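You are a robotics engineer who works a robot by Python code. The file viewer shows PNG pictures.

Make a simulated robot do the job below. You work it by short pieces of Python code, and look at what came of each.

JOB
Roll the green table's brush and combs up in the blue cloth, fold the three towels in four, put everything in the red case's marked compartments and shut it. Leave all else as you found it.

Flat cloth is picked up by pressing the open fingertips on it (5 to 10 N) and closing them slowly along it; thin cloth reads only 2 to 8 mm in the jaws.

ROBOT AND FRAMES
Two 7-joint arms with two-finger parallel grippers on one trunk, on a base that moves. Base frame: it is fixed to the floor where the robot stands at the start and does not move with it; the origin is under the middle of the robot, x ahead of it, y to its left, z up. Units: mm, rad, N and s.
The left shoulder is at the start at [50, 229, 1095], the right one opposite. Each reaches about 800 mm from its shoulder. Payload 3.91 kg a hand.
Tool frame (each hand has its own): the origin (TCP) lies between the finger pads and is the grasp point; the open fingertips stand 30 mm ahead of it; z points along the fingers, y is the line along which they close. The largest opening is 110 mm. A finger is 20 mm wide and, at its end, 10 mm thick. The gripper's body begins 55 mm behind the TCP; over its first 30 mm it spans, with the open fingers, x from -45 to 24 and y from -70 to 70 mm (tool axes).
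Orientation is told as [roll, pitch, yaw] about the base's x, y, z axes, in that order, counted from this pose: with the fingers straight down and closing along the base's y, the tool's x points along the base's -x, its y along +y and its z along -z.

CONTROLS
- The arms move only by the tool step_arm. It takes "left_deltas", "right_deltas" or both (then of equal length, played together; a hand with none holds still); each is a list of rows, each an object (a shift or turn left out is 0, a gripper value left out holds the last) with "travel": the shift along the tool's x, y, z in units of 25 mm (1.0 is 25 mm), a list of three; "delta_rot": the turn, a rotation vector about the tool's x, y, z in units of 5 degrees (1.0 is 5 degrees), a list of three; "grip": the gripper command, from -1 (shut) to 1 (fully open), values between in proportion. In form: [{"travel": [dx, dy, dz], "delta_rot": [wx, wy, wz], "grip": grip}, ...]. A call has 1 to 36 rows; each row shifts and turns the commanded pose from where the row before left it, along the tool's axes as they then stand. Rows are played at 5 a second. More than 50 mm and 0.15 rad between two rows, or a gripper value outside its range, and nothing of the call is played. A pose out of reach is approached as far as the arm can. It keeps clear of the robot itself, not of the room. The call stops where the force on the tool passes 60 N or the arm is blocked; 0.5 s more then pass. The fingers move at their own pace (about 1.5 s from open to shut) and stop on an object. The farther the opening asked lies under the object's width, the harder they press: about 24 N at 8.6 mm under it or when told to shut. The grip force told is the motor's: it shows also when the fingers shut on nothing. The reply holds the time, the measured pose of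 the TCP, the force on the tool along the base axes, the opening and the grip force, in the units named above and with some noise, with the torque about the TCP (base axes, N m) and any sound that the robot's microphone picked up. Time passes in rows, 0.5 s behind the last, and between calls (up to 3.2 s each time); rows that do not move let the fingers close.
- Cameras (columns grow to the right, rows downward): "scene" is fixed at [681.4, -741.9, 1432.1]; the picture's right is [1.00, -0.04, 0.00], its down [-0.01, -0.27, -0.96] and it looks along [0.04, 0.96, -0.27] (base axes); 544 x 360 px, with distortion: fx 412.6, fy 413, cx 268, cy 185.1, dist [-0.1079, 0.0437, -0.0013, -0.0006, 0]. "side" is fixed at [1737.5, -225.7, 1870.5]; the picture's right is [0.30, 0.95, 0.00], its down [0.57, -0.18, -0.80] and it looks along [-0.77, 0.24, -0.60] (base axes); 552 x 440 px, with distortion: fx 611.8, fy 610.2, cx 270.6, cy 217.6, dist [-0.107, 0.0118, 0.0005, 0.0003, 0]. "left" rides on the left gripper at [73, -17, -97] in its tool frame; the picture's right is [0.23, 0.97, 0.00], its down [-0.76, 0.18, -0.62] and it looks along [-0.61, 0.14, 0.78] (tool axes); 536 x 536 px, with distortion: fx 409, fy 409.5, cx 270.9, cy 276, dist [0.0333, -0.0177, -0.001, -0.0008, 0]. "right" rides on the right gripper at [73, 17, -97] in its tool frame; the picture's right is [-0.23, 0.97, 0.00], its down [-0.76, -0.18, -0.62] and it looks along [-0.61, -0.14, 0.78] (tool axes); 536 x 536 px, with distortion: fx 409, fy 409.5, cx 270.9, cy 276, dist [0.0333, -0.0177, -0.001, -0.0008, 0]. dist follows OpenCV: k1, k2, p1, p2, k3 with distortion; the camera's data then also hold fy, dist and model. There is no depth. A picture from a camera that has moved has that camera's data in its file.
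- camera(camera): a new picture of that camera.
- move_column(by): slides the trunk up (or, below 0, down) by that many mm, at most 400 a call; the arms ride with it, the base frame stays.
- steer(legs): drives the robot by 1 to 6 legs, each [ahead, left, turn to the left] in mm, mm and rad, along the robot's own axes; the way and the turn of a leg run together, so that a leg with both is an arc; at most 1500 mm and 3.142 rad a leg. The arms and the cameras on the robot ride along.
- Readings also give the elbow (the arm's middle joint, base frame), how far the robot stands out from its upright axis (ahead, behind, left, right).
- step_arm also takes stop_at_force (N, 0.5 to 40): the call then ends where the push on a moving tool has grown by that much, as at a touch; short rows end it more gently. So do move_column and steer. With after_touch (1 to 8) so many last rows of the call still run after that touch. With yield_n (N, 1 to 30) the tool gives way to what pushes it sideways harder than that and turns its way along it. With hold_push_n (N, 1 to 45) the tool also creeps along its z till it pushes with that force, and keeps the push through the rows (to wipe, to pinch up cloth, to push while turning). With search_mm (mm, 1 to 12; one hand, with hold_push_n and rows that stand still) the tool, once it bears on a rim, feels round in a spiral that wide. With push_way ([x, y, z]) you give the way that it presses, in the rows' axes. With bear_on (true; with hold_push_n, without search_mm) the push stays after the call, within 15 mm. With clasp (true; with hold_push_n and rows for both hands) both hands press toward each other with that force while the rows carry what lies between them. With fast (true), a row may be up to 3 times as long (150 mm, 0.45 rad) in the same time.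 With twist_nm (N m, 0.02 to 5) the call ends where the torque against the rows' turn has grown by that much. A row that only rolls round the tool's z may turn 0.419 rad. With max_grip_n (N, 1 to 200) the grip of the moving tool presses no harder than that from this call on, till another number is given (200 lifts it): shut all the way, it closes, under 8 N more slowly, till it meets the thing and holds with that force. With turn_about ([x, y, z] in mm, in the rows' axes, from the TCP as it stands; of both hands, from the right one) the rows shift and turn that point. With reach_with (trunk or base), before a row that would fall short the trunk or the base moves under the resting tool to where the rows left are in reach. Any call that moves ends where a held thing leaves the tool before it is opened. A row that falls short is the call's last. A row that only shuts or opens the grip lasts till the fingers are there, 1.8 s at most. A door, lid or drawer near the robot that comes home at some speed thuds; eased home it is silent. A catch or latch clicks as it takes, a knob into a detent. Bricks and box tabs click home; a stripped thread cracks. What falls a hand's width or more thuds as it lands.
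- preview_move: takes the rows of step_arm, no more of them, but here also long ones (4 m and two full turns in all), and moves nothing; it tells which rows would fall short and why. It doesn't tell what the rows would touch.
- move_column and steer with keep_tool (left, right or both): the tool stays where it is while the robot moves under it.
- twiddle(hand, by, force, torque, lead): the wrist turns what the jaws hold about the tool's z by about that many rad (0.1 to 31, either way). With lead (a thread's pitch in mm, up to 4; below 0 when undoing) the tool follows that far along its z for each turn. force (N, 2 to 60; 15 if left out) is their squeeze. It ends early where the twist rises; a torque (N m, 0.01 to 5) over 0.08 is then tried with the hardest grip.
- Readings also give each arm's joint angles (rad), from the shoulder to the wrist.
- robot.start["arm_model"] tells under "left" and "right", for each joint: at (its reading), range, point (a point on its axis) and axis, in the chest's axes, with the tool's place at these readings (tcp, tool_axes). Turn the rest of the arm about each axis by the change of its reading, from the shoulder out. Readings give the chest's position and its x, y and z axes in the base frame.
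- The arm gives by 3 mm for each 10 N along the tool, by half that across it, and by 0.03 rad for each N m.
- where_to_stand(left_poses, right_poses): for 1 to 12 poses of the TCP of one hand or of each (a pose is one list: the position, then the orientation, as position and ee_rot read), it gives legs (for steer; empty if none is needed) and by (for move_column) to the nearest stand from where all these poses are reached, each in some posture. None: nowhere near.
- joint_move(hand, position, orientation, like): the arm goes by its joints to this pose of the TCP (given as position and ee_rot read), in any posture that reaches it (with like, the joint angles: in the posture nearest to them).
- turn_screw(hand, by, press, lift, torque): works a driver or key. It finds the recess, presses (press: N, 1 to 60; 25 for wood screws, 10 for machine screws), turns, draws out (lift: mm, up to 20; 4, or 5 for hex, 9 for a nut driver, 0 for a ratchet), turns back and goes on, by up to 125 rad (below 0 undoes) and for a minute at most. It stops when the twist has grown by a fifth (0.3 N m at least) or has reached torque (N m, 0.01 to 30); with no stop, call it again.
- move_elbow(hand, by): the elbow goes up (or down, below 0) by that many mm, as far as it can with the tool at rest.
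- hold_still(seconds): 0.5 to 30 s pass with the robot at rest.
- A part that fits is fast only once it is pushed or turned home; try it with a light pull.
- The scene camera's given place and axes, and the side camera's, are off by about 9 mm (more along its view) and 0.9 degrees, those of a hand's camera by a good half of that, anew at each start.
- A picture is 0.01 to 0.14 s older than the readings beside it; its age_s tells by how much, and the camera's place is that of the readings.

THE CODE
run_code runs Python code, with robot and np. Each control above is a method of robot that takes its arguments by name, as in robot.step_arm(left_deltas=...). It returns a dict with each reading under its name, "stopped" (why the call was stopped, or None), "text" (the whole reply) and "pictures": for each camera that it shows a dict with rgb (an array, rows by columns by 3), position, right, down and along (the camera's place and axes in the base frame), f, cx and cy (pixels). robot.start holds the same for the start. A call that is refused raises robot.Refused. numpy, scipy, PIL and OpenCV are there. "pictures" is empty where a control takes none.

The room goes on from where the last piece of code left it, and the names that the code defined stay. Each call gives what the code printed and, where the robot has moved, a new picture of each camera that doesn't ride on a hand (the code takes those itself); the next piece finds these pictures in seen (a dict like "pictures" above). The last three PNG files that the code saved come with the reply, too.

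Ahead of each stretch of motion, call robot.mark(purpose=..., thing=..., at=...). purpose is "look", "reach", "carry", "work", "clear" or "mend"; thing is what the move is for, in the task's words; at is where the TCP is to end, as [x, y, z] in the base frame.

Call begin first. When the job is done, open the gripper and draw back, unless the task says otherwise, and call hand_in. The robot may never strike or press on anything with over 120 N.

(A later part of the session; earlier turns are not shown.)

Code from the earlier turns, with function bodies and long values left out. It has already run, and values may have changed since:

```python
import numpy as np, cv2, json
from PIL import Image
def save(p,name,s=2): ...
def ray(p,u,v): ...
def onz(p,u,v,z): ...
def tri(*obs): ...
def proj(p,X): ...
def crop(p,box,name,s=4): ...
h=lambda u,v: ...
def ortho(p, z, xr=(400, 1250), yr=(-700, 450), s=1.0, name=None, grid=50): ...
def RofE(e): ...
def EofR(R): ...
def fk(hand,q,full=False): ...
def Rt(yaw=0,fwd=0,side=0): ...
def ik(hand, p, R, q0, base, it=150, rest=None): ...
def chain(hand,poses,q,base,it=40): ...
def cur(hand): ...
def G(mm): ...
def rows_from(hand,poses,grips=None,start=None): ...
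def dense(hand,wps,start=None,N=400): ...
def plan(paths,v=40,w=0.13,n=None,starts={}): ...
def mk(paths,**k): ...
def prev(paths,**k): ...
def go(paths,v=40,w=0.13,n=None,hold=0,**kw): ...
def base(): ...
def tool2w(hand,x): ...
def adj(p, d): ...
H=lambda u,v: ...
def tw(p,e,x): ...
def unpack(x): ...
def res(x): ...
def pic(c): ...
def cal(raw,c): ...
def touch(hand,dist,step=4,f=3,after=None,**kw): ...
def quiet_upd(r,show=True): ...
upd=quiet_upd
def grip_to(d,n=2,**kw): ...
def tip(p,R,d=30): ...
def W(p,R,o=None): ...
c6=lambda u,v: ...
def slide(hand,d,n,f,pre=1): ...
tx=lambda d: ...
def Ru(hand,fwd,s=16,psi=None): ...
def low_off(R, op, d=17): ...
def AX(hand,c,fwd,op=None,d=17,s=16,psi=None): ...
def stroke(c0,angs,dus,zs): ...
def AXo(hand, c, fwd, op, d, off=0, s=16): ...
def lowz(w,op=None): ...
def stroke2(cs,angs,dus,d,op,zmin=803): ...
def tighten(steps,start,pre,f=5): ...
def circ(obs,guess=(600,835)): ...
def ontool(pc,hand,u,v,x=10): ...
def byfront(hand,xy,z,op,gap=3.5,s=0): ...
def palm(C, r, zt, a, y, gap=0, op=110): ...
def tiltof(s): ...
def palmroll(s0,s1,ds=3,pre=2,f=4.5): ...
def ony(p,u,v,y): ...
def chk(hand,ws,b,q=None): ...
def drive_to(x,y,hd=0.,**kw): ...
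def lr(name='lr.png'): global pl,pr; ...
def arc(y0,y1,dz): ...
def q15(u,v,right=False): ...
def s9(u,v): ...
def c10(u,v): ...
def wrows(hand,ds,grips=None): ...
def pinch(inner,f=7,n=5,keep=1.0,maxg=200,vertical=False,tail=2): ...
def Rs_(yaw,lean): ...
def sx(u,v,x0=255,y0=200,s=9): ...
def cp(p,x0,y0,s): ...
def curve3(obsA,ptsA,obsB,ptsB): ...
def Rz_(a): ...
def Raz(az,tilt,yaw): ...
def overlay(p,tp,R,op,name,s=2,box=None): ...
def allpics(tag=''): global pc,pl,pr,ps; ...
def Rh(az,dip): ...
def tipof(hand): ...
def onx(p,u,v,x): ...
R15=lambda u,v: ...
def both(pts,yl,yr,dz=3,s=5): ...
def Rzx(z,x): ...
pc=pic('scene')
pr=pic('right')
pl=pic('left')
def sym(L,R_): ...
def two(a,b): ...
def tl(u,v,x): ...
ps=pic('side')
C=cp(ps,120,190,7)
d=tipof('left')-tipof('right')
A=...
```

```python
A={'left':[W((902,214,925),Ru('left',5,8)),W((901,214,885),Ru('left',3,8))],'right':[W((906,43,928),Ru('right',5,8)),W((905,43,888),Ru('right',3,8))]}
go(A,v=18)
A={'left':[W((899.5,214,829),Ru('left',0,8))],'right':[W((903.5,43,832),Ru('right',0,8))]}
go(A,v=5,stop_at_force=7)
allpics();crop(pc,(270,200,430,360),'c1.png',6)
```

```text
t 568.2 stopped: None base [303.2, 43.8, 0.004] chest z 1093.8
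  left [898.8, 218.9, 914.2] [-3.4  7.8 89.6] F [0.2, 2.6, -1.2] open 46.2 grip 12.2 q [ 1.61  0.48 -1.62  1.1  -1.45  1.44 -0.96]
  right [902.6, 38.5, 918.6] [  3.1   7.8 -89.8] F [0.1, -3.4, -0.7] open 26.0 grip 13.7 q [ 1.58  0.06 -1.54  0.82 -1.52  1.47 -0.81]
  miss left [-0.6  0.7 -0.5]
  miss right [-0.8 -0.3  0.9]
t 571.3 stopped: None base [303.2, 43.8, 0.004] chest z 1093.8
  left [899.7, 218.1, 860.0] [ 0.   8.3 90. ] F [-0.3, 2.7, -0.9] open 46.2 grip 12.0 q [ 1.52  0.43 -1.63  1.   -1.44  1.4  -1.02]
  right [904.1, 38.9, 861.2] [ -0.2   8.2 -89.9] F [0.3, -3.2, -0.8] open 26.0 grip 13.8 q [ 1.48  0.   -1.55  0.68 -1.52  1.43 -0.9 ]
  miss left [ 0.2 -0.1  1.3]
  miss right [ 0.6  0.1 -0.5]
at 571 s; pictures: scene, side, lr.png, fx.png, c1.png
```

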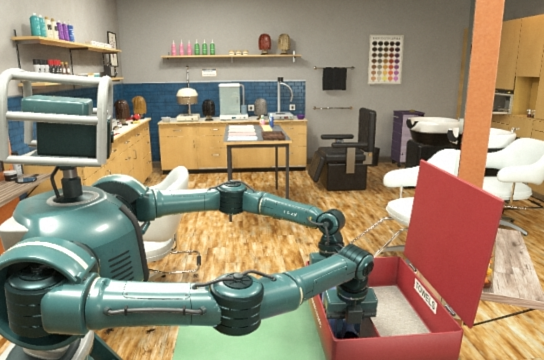

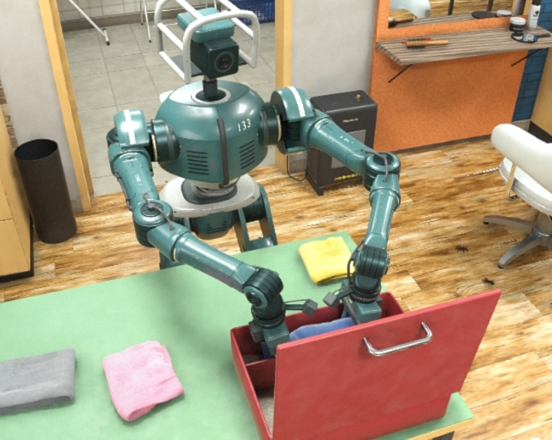

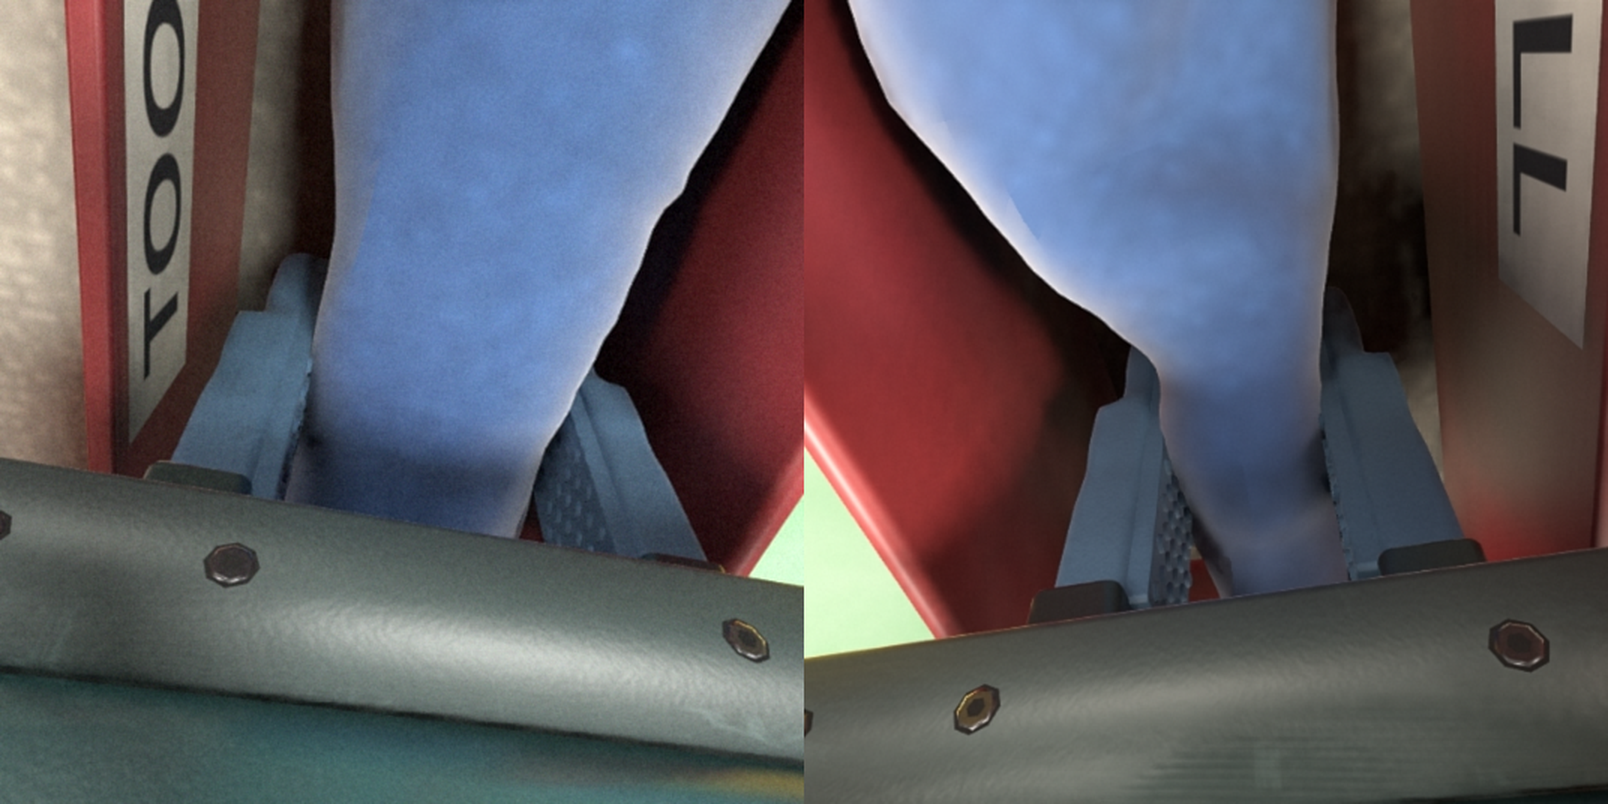

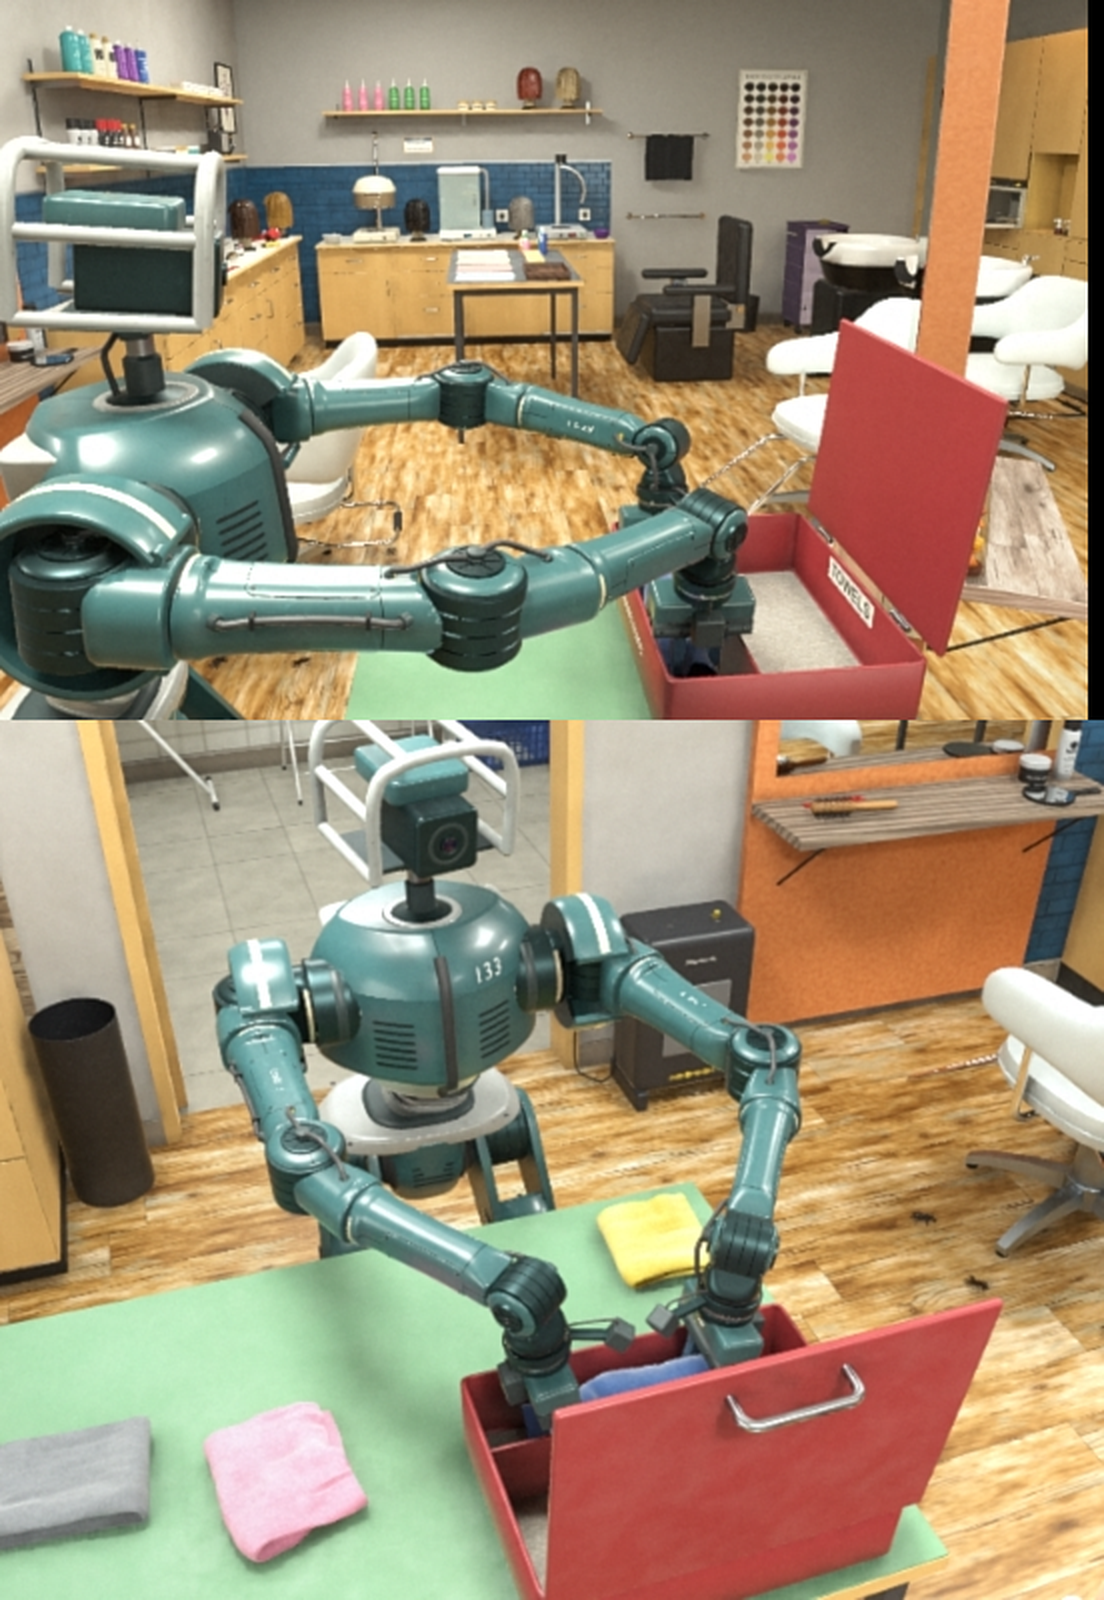

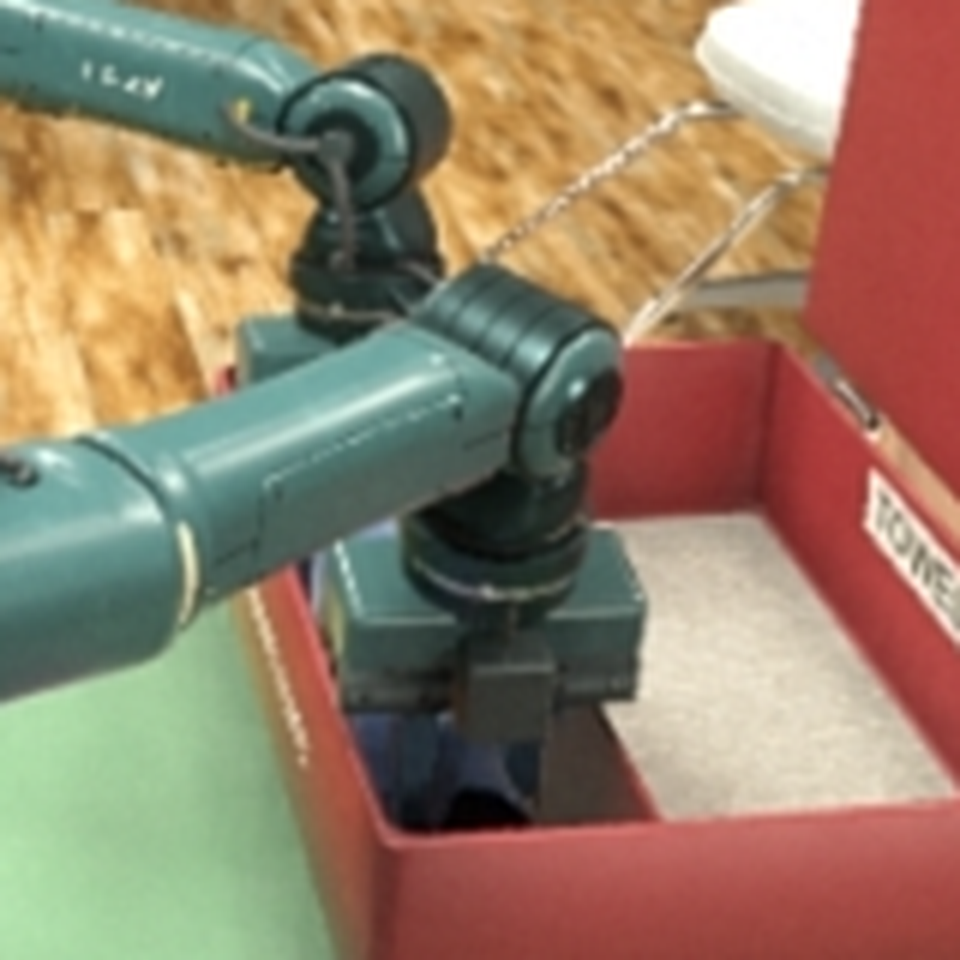

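```python
robot.mark(purpose='clear',thing='blue cloth roll',at=[899,214,960])
upd(robot.step_arm(left_deltas=[{'grip':G(52)},{'grip':G(58)},{},{}],right_deltas=[{'grip':G(36)},{'grip':G(56)},{},{}],max_grip_n=200))
A={'left':[W((899.5,215,865),Ru('left',0,8)),W((899.5,218,930),Ru('left',0,8))],'right':[W((903.5,42,868),Ru('right',0,8)),W((903.5,39,933),Ru('right',0,8))]}
go(A,v=14)
allpics();crop(pc,(270,200,430,360),'c1.png',6)
```

```text
t 581.8 stopped: None base [303.2, 43.8, 0.004] chest z 1093.8
  left [900.0, 217.2, 860.0] [ 0.5  8.3 89.5] F [0.2, -0.4, -0.7] open 58.2 grip 0.0 q [ 1.52  0.42 -1.63  0.99 -1.44  1.41 -1.04]
  right [903.7, 40.8, 861.2] [ -0.2   8.2 -89.9] F [-0.1, -0.2, -0.2] open 56.0 grip 0.0 q [ 1.48 -0.   -1.55  0.67 -1.52  1.43 -0.9 ]
  extra {'left_mean force': [0.25, -0.41, -0.64], 'right_mean force': [-0.06, -0.22, -0.25]}
t 584.0 stopped: None base [303.2, 43.8, 0.004] chest z 1093.8
  left [899.0, 221.6, 960.0] [ 0.   7.9 90.2] F [0.3, -0.2, -0.7] open 58.2 grip 0.1 q [ 1.67  0.44 -1.58  1.   -1.4   1.58 -1.  ]
  right [903.4, 34.8, 962.8] [ -0.2   8.3 -90. ] F [0.0, -0.3, -0.2] open 56.0 grip 0.0 q [ 1.65  0.01 -1.5   0.69 -1.47  1.59 -0.88]
  miss left [-0.5 -0.6  0.3]
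  miss right [-0.1 -0.   0.1]
at 584 s; pictures: scene, side, lr.png, fx.png, c1.png
```

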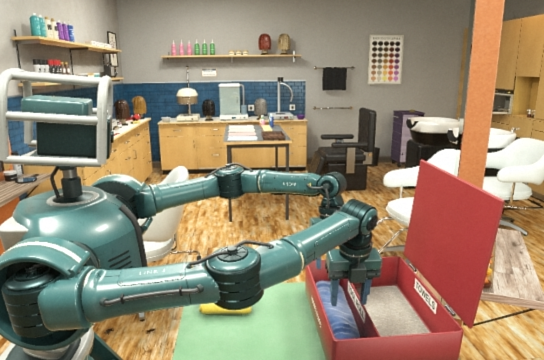

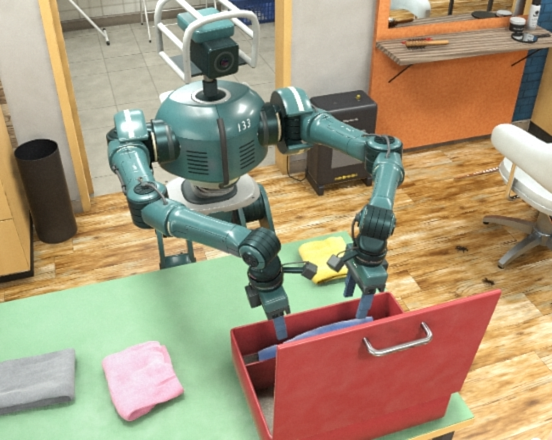

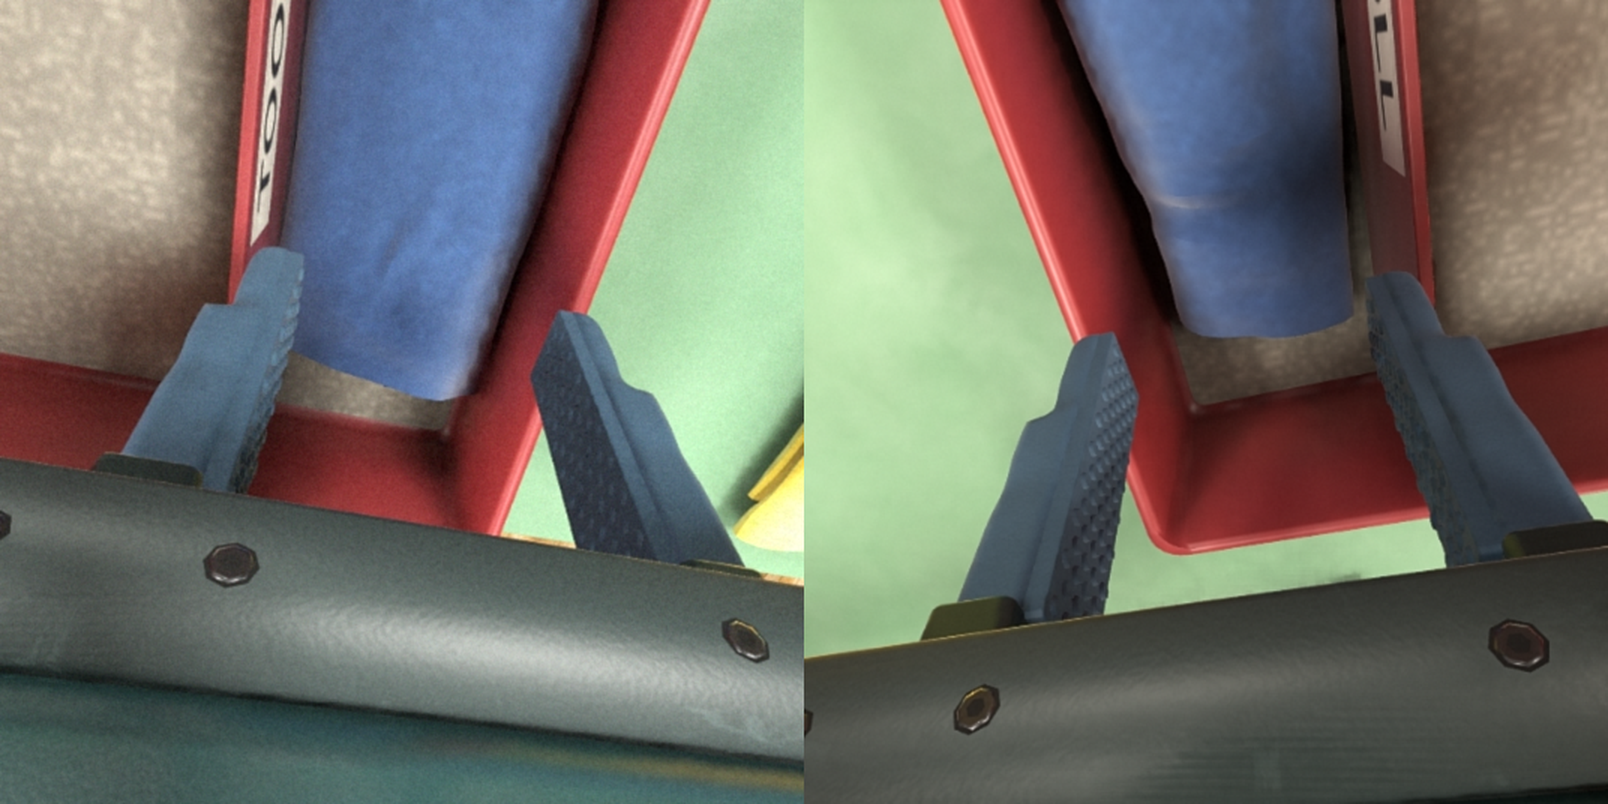

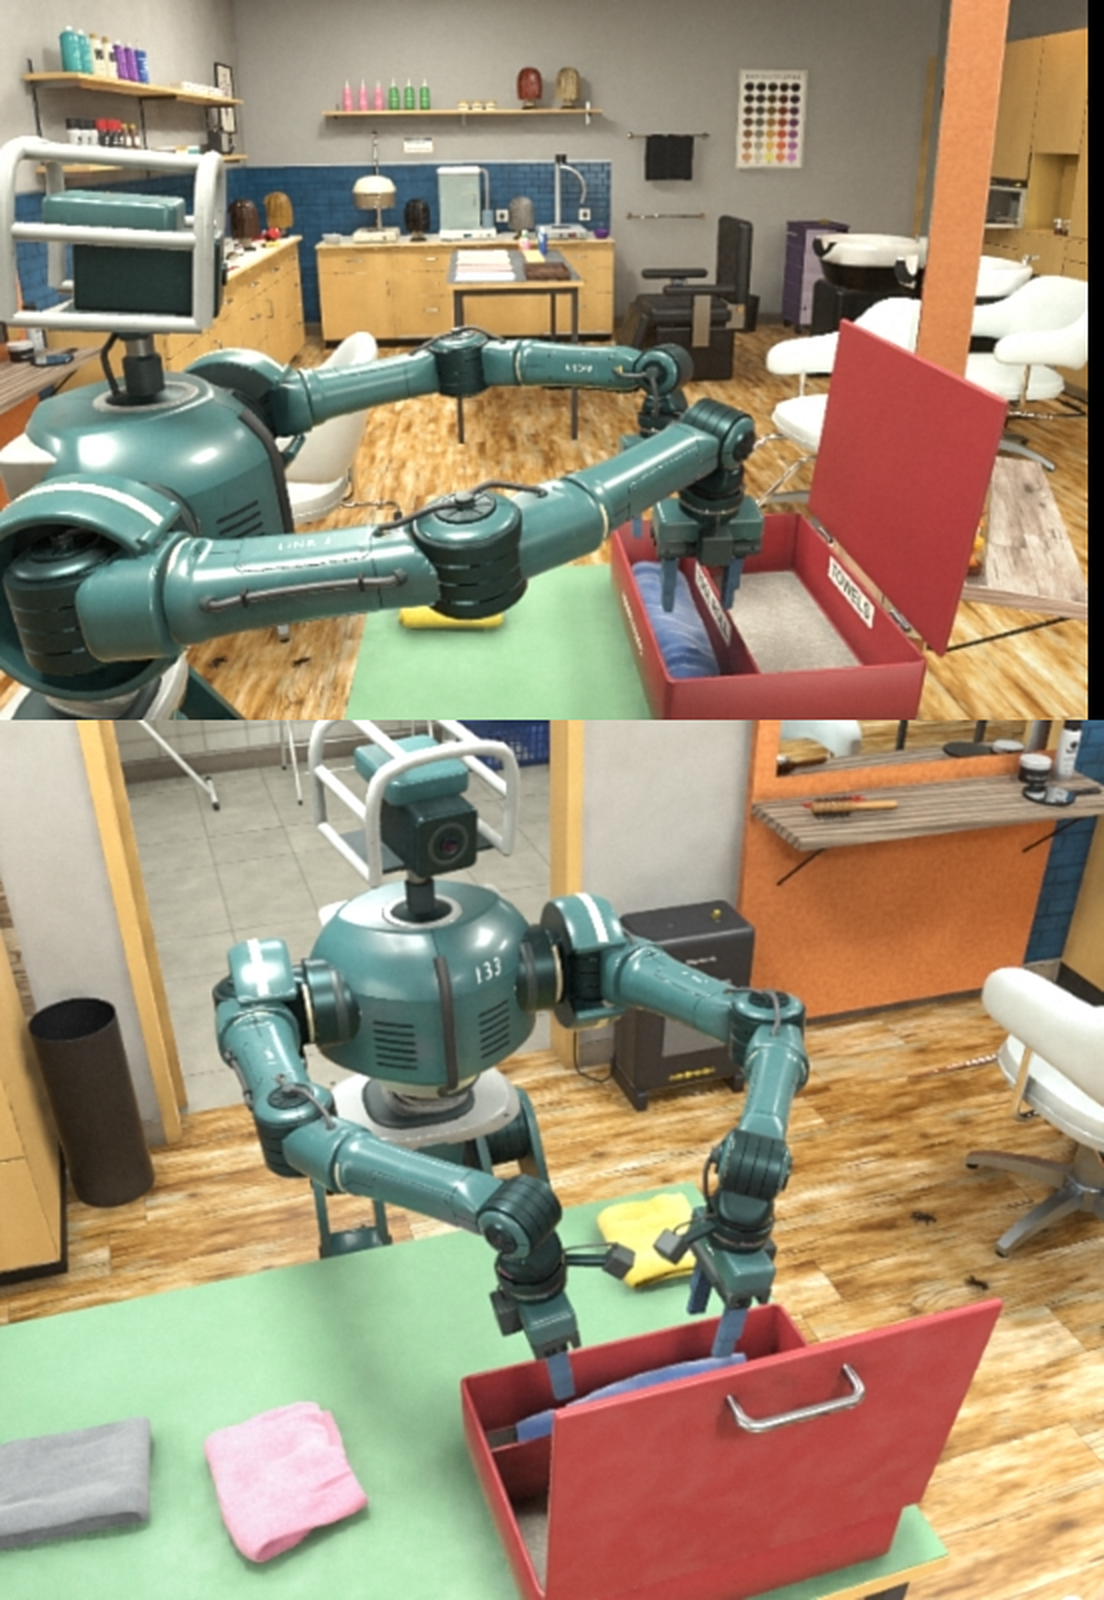

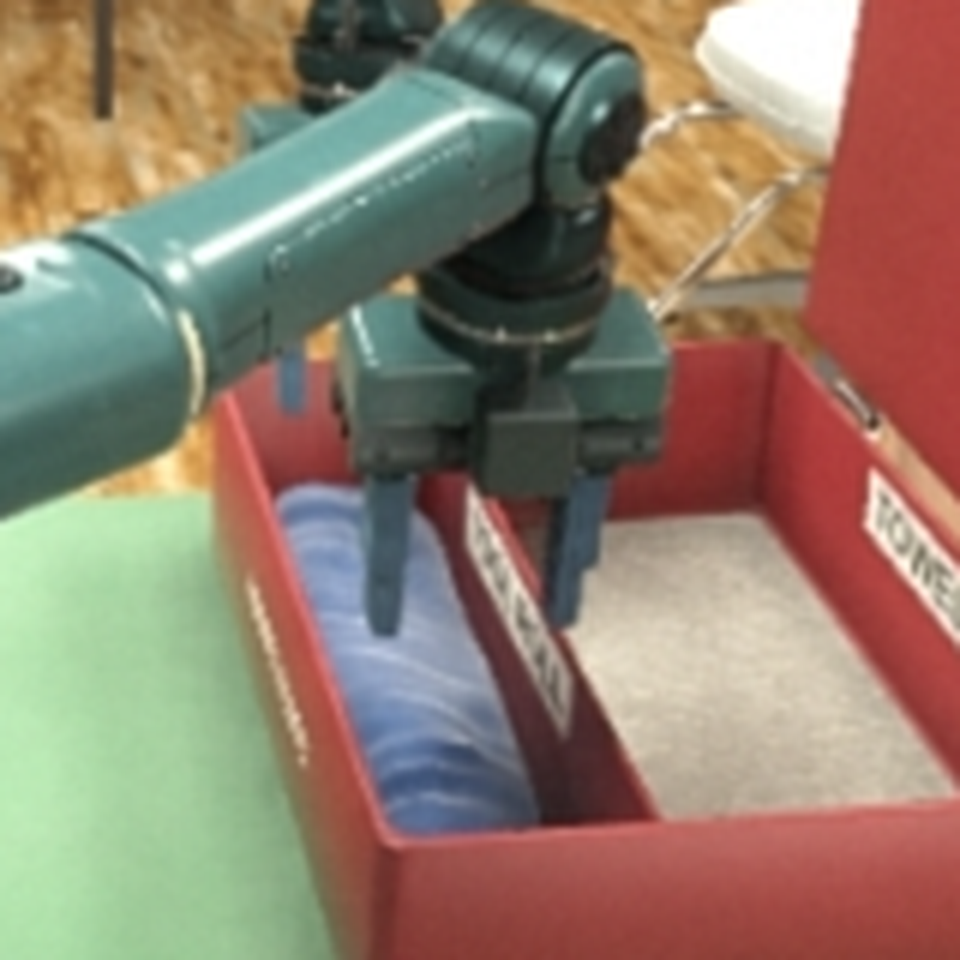

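```python
RY=Rt(180,0,12)
RP=Rz_(10)@Rt(180,0,12)
A={'left':[W((800,222,945),Rt(125,0,0),62),W((617,225,890),RY,62)],
   'right':[W((892,-110,950),Rt(-120,0,10),62),W((868,-300,890),RP,62)]}
prev(A,v=36)
robot.mark(purpose='reach',thing='yellow towel',at=[617,228,836])
go(A,v=36)
allpics()
a=ortho(pl,815,(500,740),(140,380),3,'o1.png');b=ortho(pr,815,(750,990),(-400,-160),3,'o2.png')
Image.fromarray(np.hstack([np.array(Image.open('o1.png')),np.array(Image.open('o2.png'))])).save('o3.png')
lr();crop(pc,(180,260,280,340),'c1.png',9)
```

```text
14 rows: every row is in reach
t 587.3 stopped: None base [303.3, 43.8, 0.004] chest z 1094.2
  left [617.1, 218.0, 918.5] [ -12.1    0.1 -180. ] F [-0.2, -0.4, -0.4] open 62.2 grip 0.0 q [ 1.84  0.74 -1.82  2.3  -1.47  1.61  1.52]
  right [869.3, -307.2, 920.1] [ -11.5    0.  -170.1] F [0.1, -0.3, -0.2] open 62.2 grip 0.0 q [ 1.56  0.82 -1.5   1.04 -1.41  1.61  0.06]
  miss left [ 0.1 -0.8 -0.8]
  miss right [ 0.2 -1.1  0.8]
at 587 s; pictures: scene, side, o3.png, lr.png, c1.png
```

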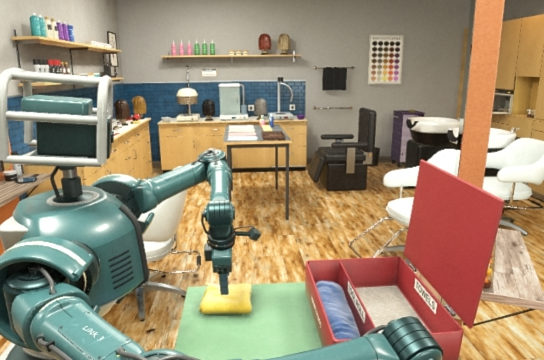

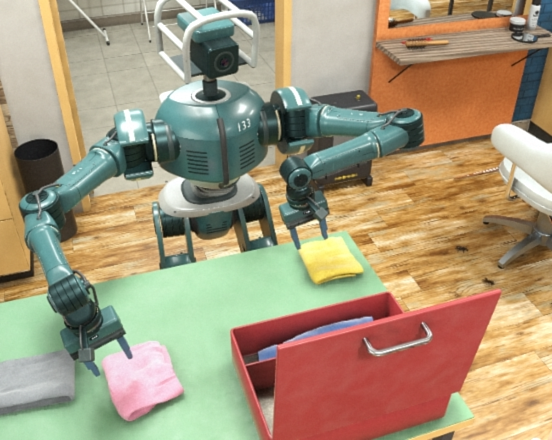

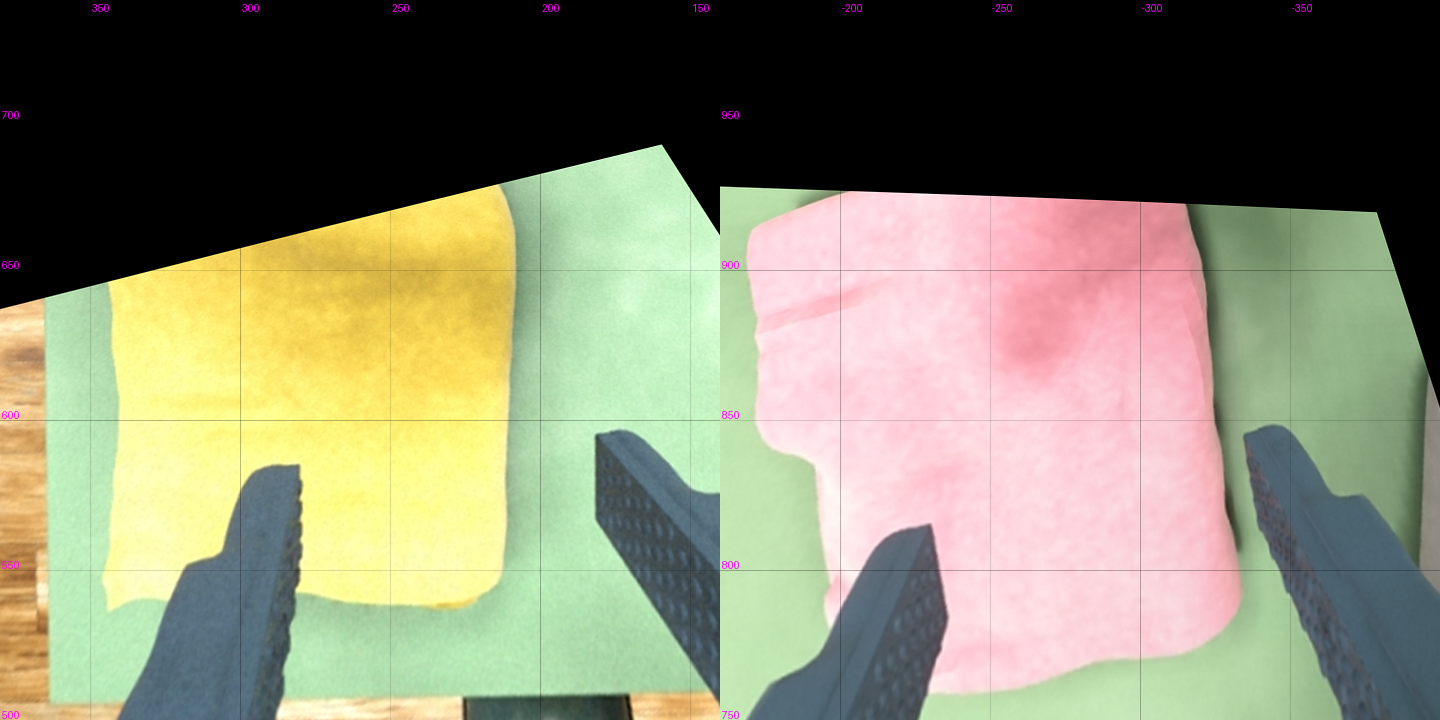

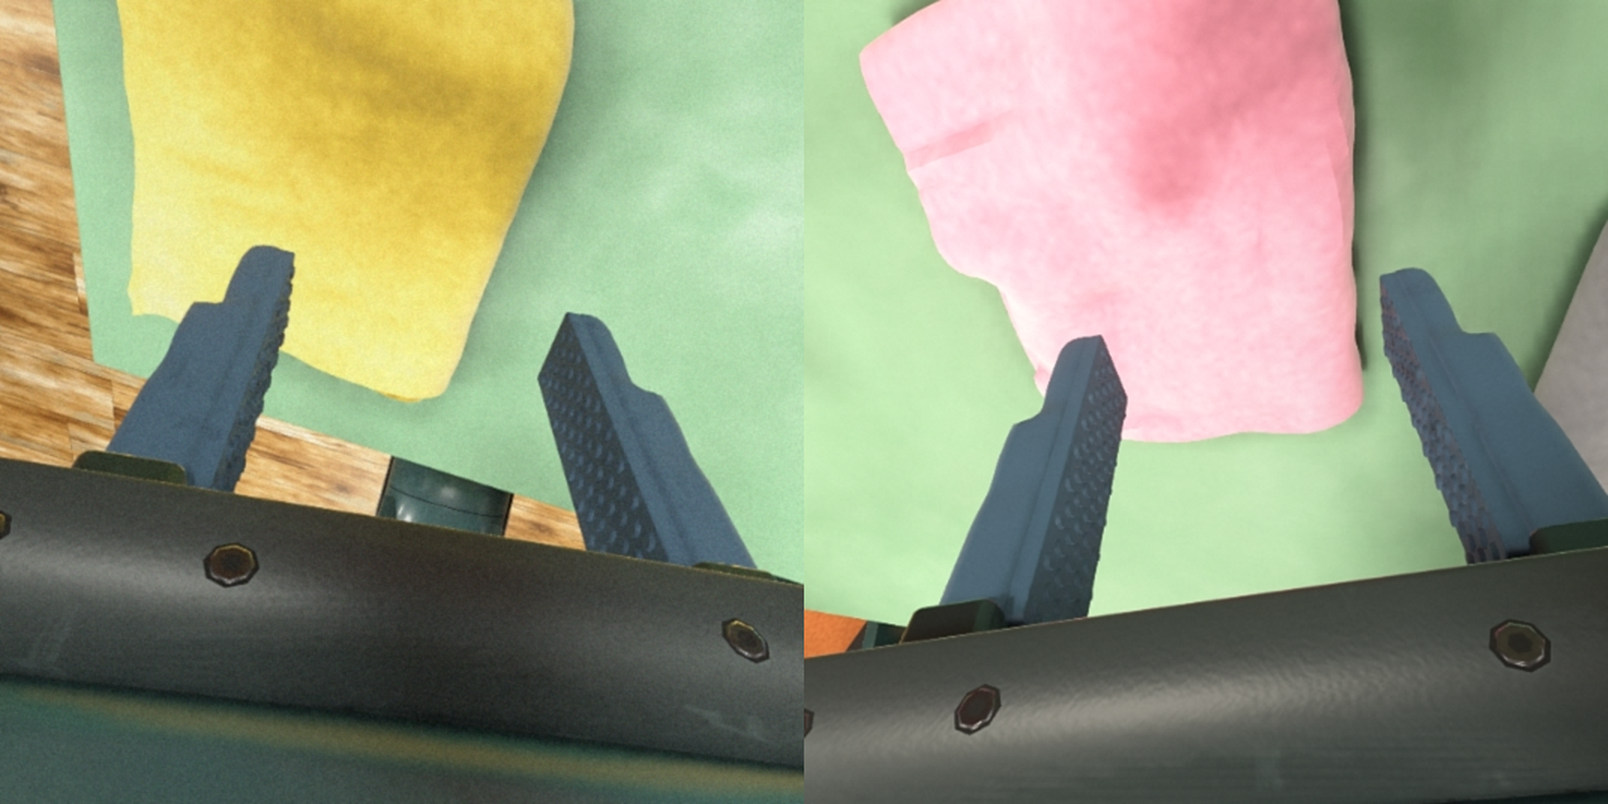

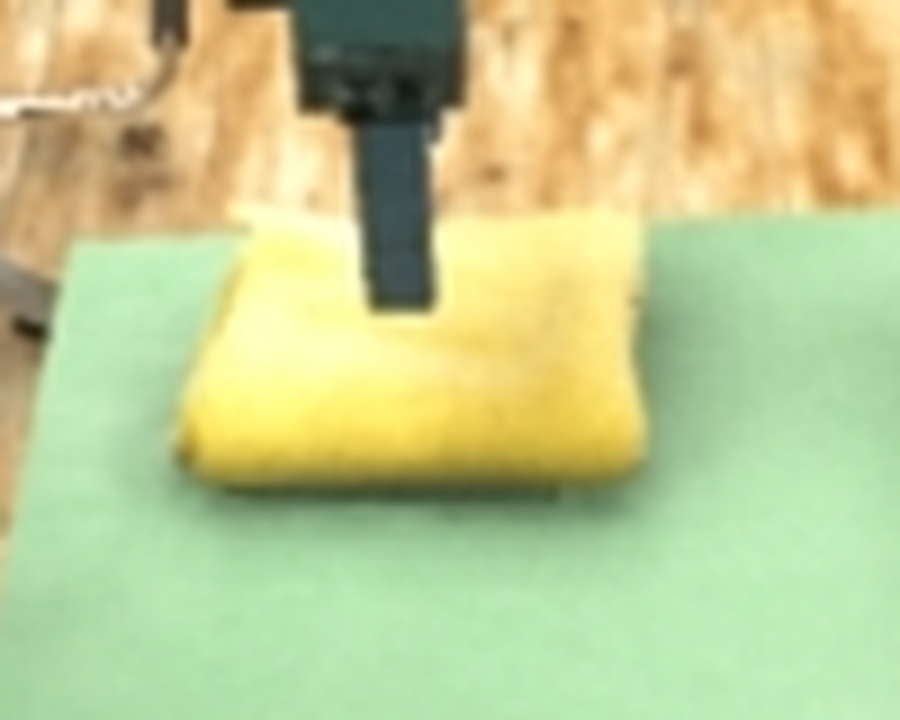

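```python
RY=Rt(180,0,7)
A={'left':[W((615,238,850),RY,62),W((615,238,819),RY,62)]}
go(A,v=18)
pinch({'left':None},f=7,n=9,vertical=True)
print(tipof('left'))
lr();pc=pic('scene');ps=pic('side');crop(pc,(180,250,280,330),'c1.png',9);crop(ps,(280,210,380,300),'c2.png',9)
```

```text
t 589.0 stopped: None base [303.2, 43.8, 0.004] chest z 1093.7
  left [614.9, 234.3, 848.5] [  -6.9   -0.2 -179.9] F [-0.3, -0.5, -0.5] open 62.2 grip 0.1 q [ 1.7   0.86 -1.93  2.32 -1.7   1.44  1.46]
  right [869.3, -306.9, 920.2] [ -11.5    0.1 -170. ] F [0.1, -0.3, -0.3] open 62.2 grip 0.0 q [ 1.56  0.81 -1.5   1.04 -1.41  1.61  0.06]
  miss left [-0.1 -0.  -0.3]
t 594.1 stopped: None base [303.2, 43.8, 0.004] chest z 1093.7
  left [615.5, 234.0, 839.8] [  -7.1    0.  -179.8] F [-0.9, 0.6, 9.5] open 15.4 grip 23.5 q [ 1.67  0.85 -1.94  2.31 -1.74  1.43  1.47]
  right [868.9, -306.9, 920.4] [ -11.5    0.1 -170. ] F [-0.1, -0.3, -0.2] open 62.2 grip 0.0 q [ 1.56  0.81 -1.5   1.04 -1.41  1.61  0.06]
  extra {'left_mean force': [-0.17, 0.85, 5.45], 'right_mean force': [0.05, -0.33, -0.22]}
[615.48666958 237.71045026 810.03034462]
at 594 s; pictures: scene, side, lr.png, c1.png, c2.png
```

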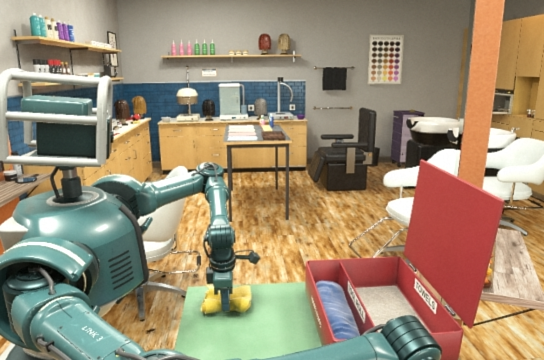

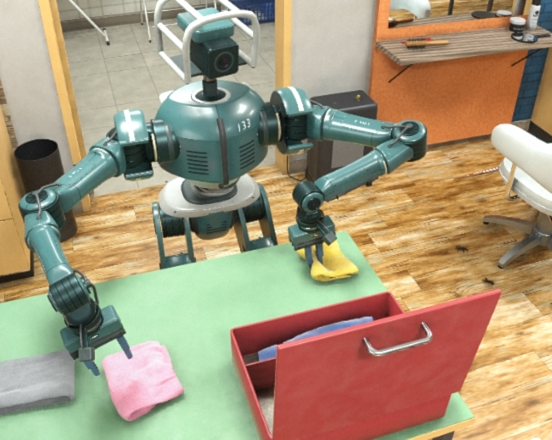

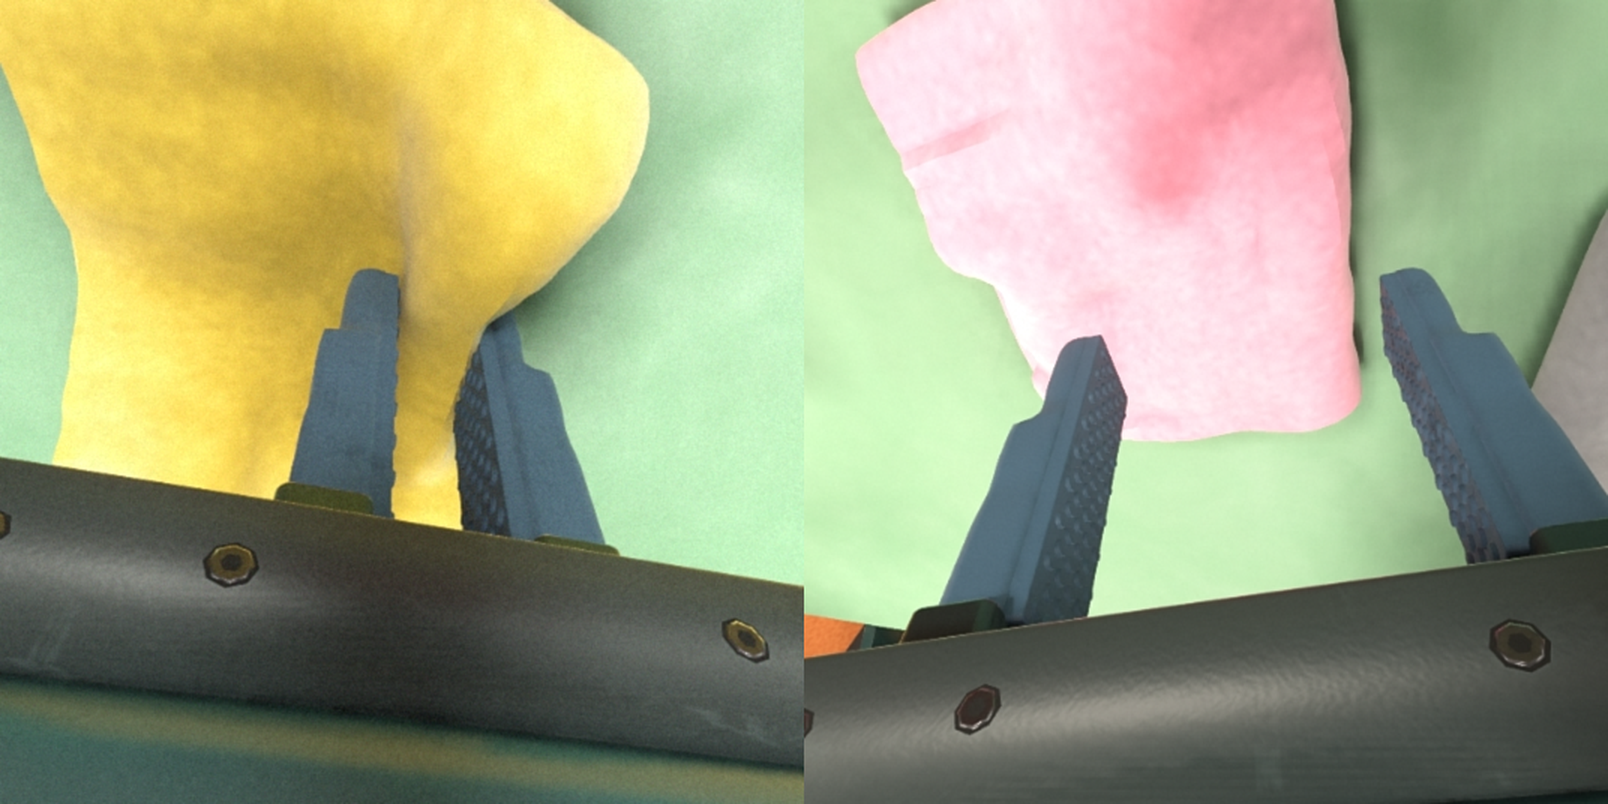

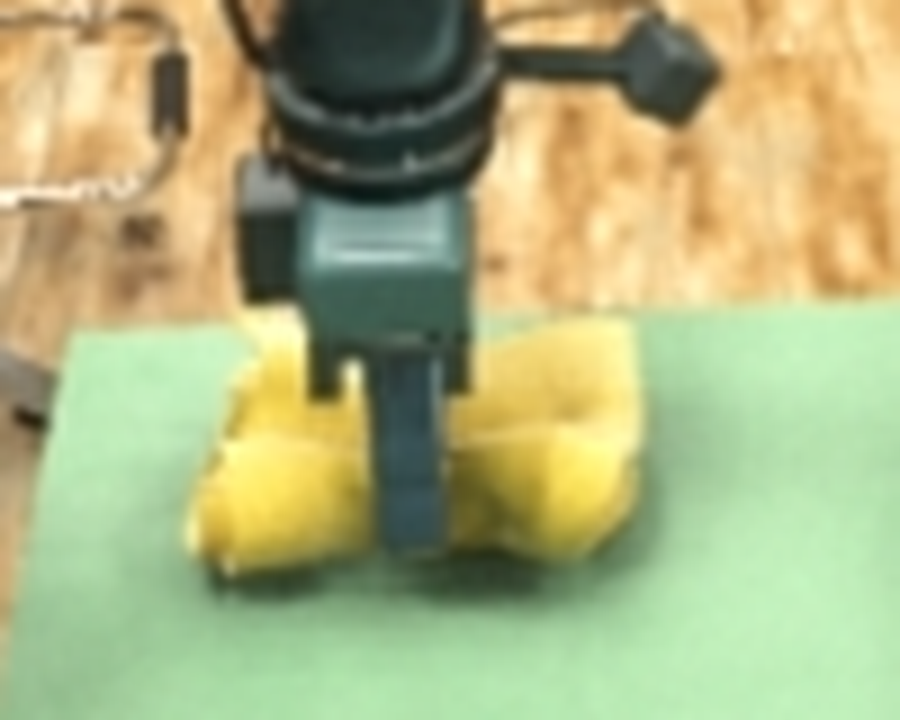

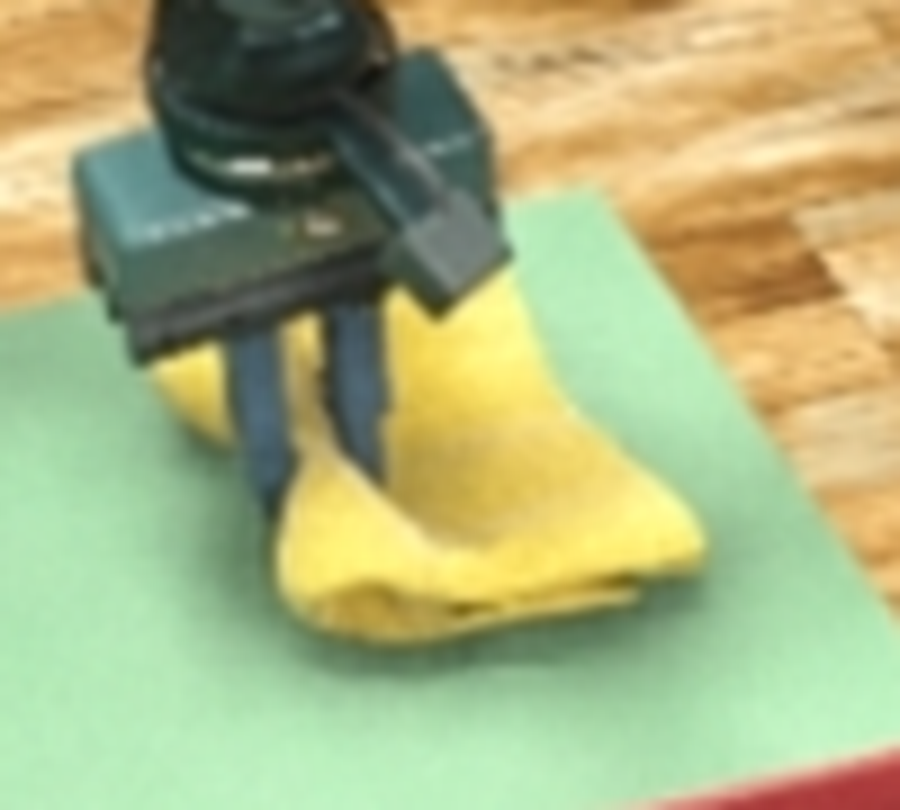

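```python
A={'left':[W((615,240,880),Rt(180,0,5)),W((690,242,985),Rt(150,0,0)),W((800,246,1020),Rt(110,8,0))]}
robot.mark(purpose='carry',thing='yellow towel',at=[1022,250,889])
go(A,v=24,w=0.11)
lr();pc=pic('scene');ps=pic('side');crop(pc,(240,170,360,300),'c1.png',8);crop(ps,(300,200,430,320),'c2.png',8)
```

```text
t 597.7 stopped: None base [303.2, 43.8, 0.004] chest z 1093.8
  left [795.5, 247.1, 1046.8] [ -7.4   2.7 110. ] F [-0.1, -0.1, -0.9] open 12.6 grip 18.9 q [ 1.91  0.74 -1.59  1.64 -1.41  1.68 -0.31]
  right [869.4, -306.7, 920.2] [ -11.5    0.1 -170. ] F [-0.1, -0.2, -0.3] open 62.2 grip 0.1 q [ 1.56  0.81 -1.5   1.04 -1.41  1.61  0.06]
  miss left [-0.3  1.1 -2.9]
at 598 s; pictures: scene, side, lr.png, c1.png, c2.png
```

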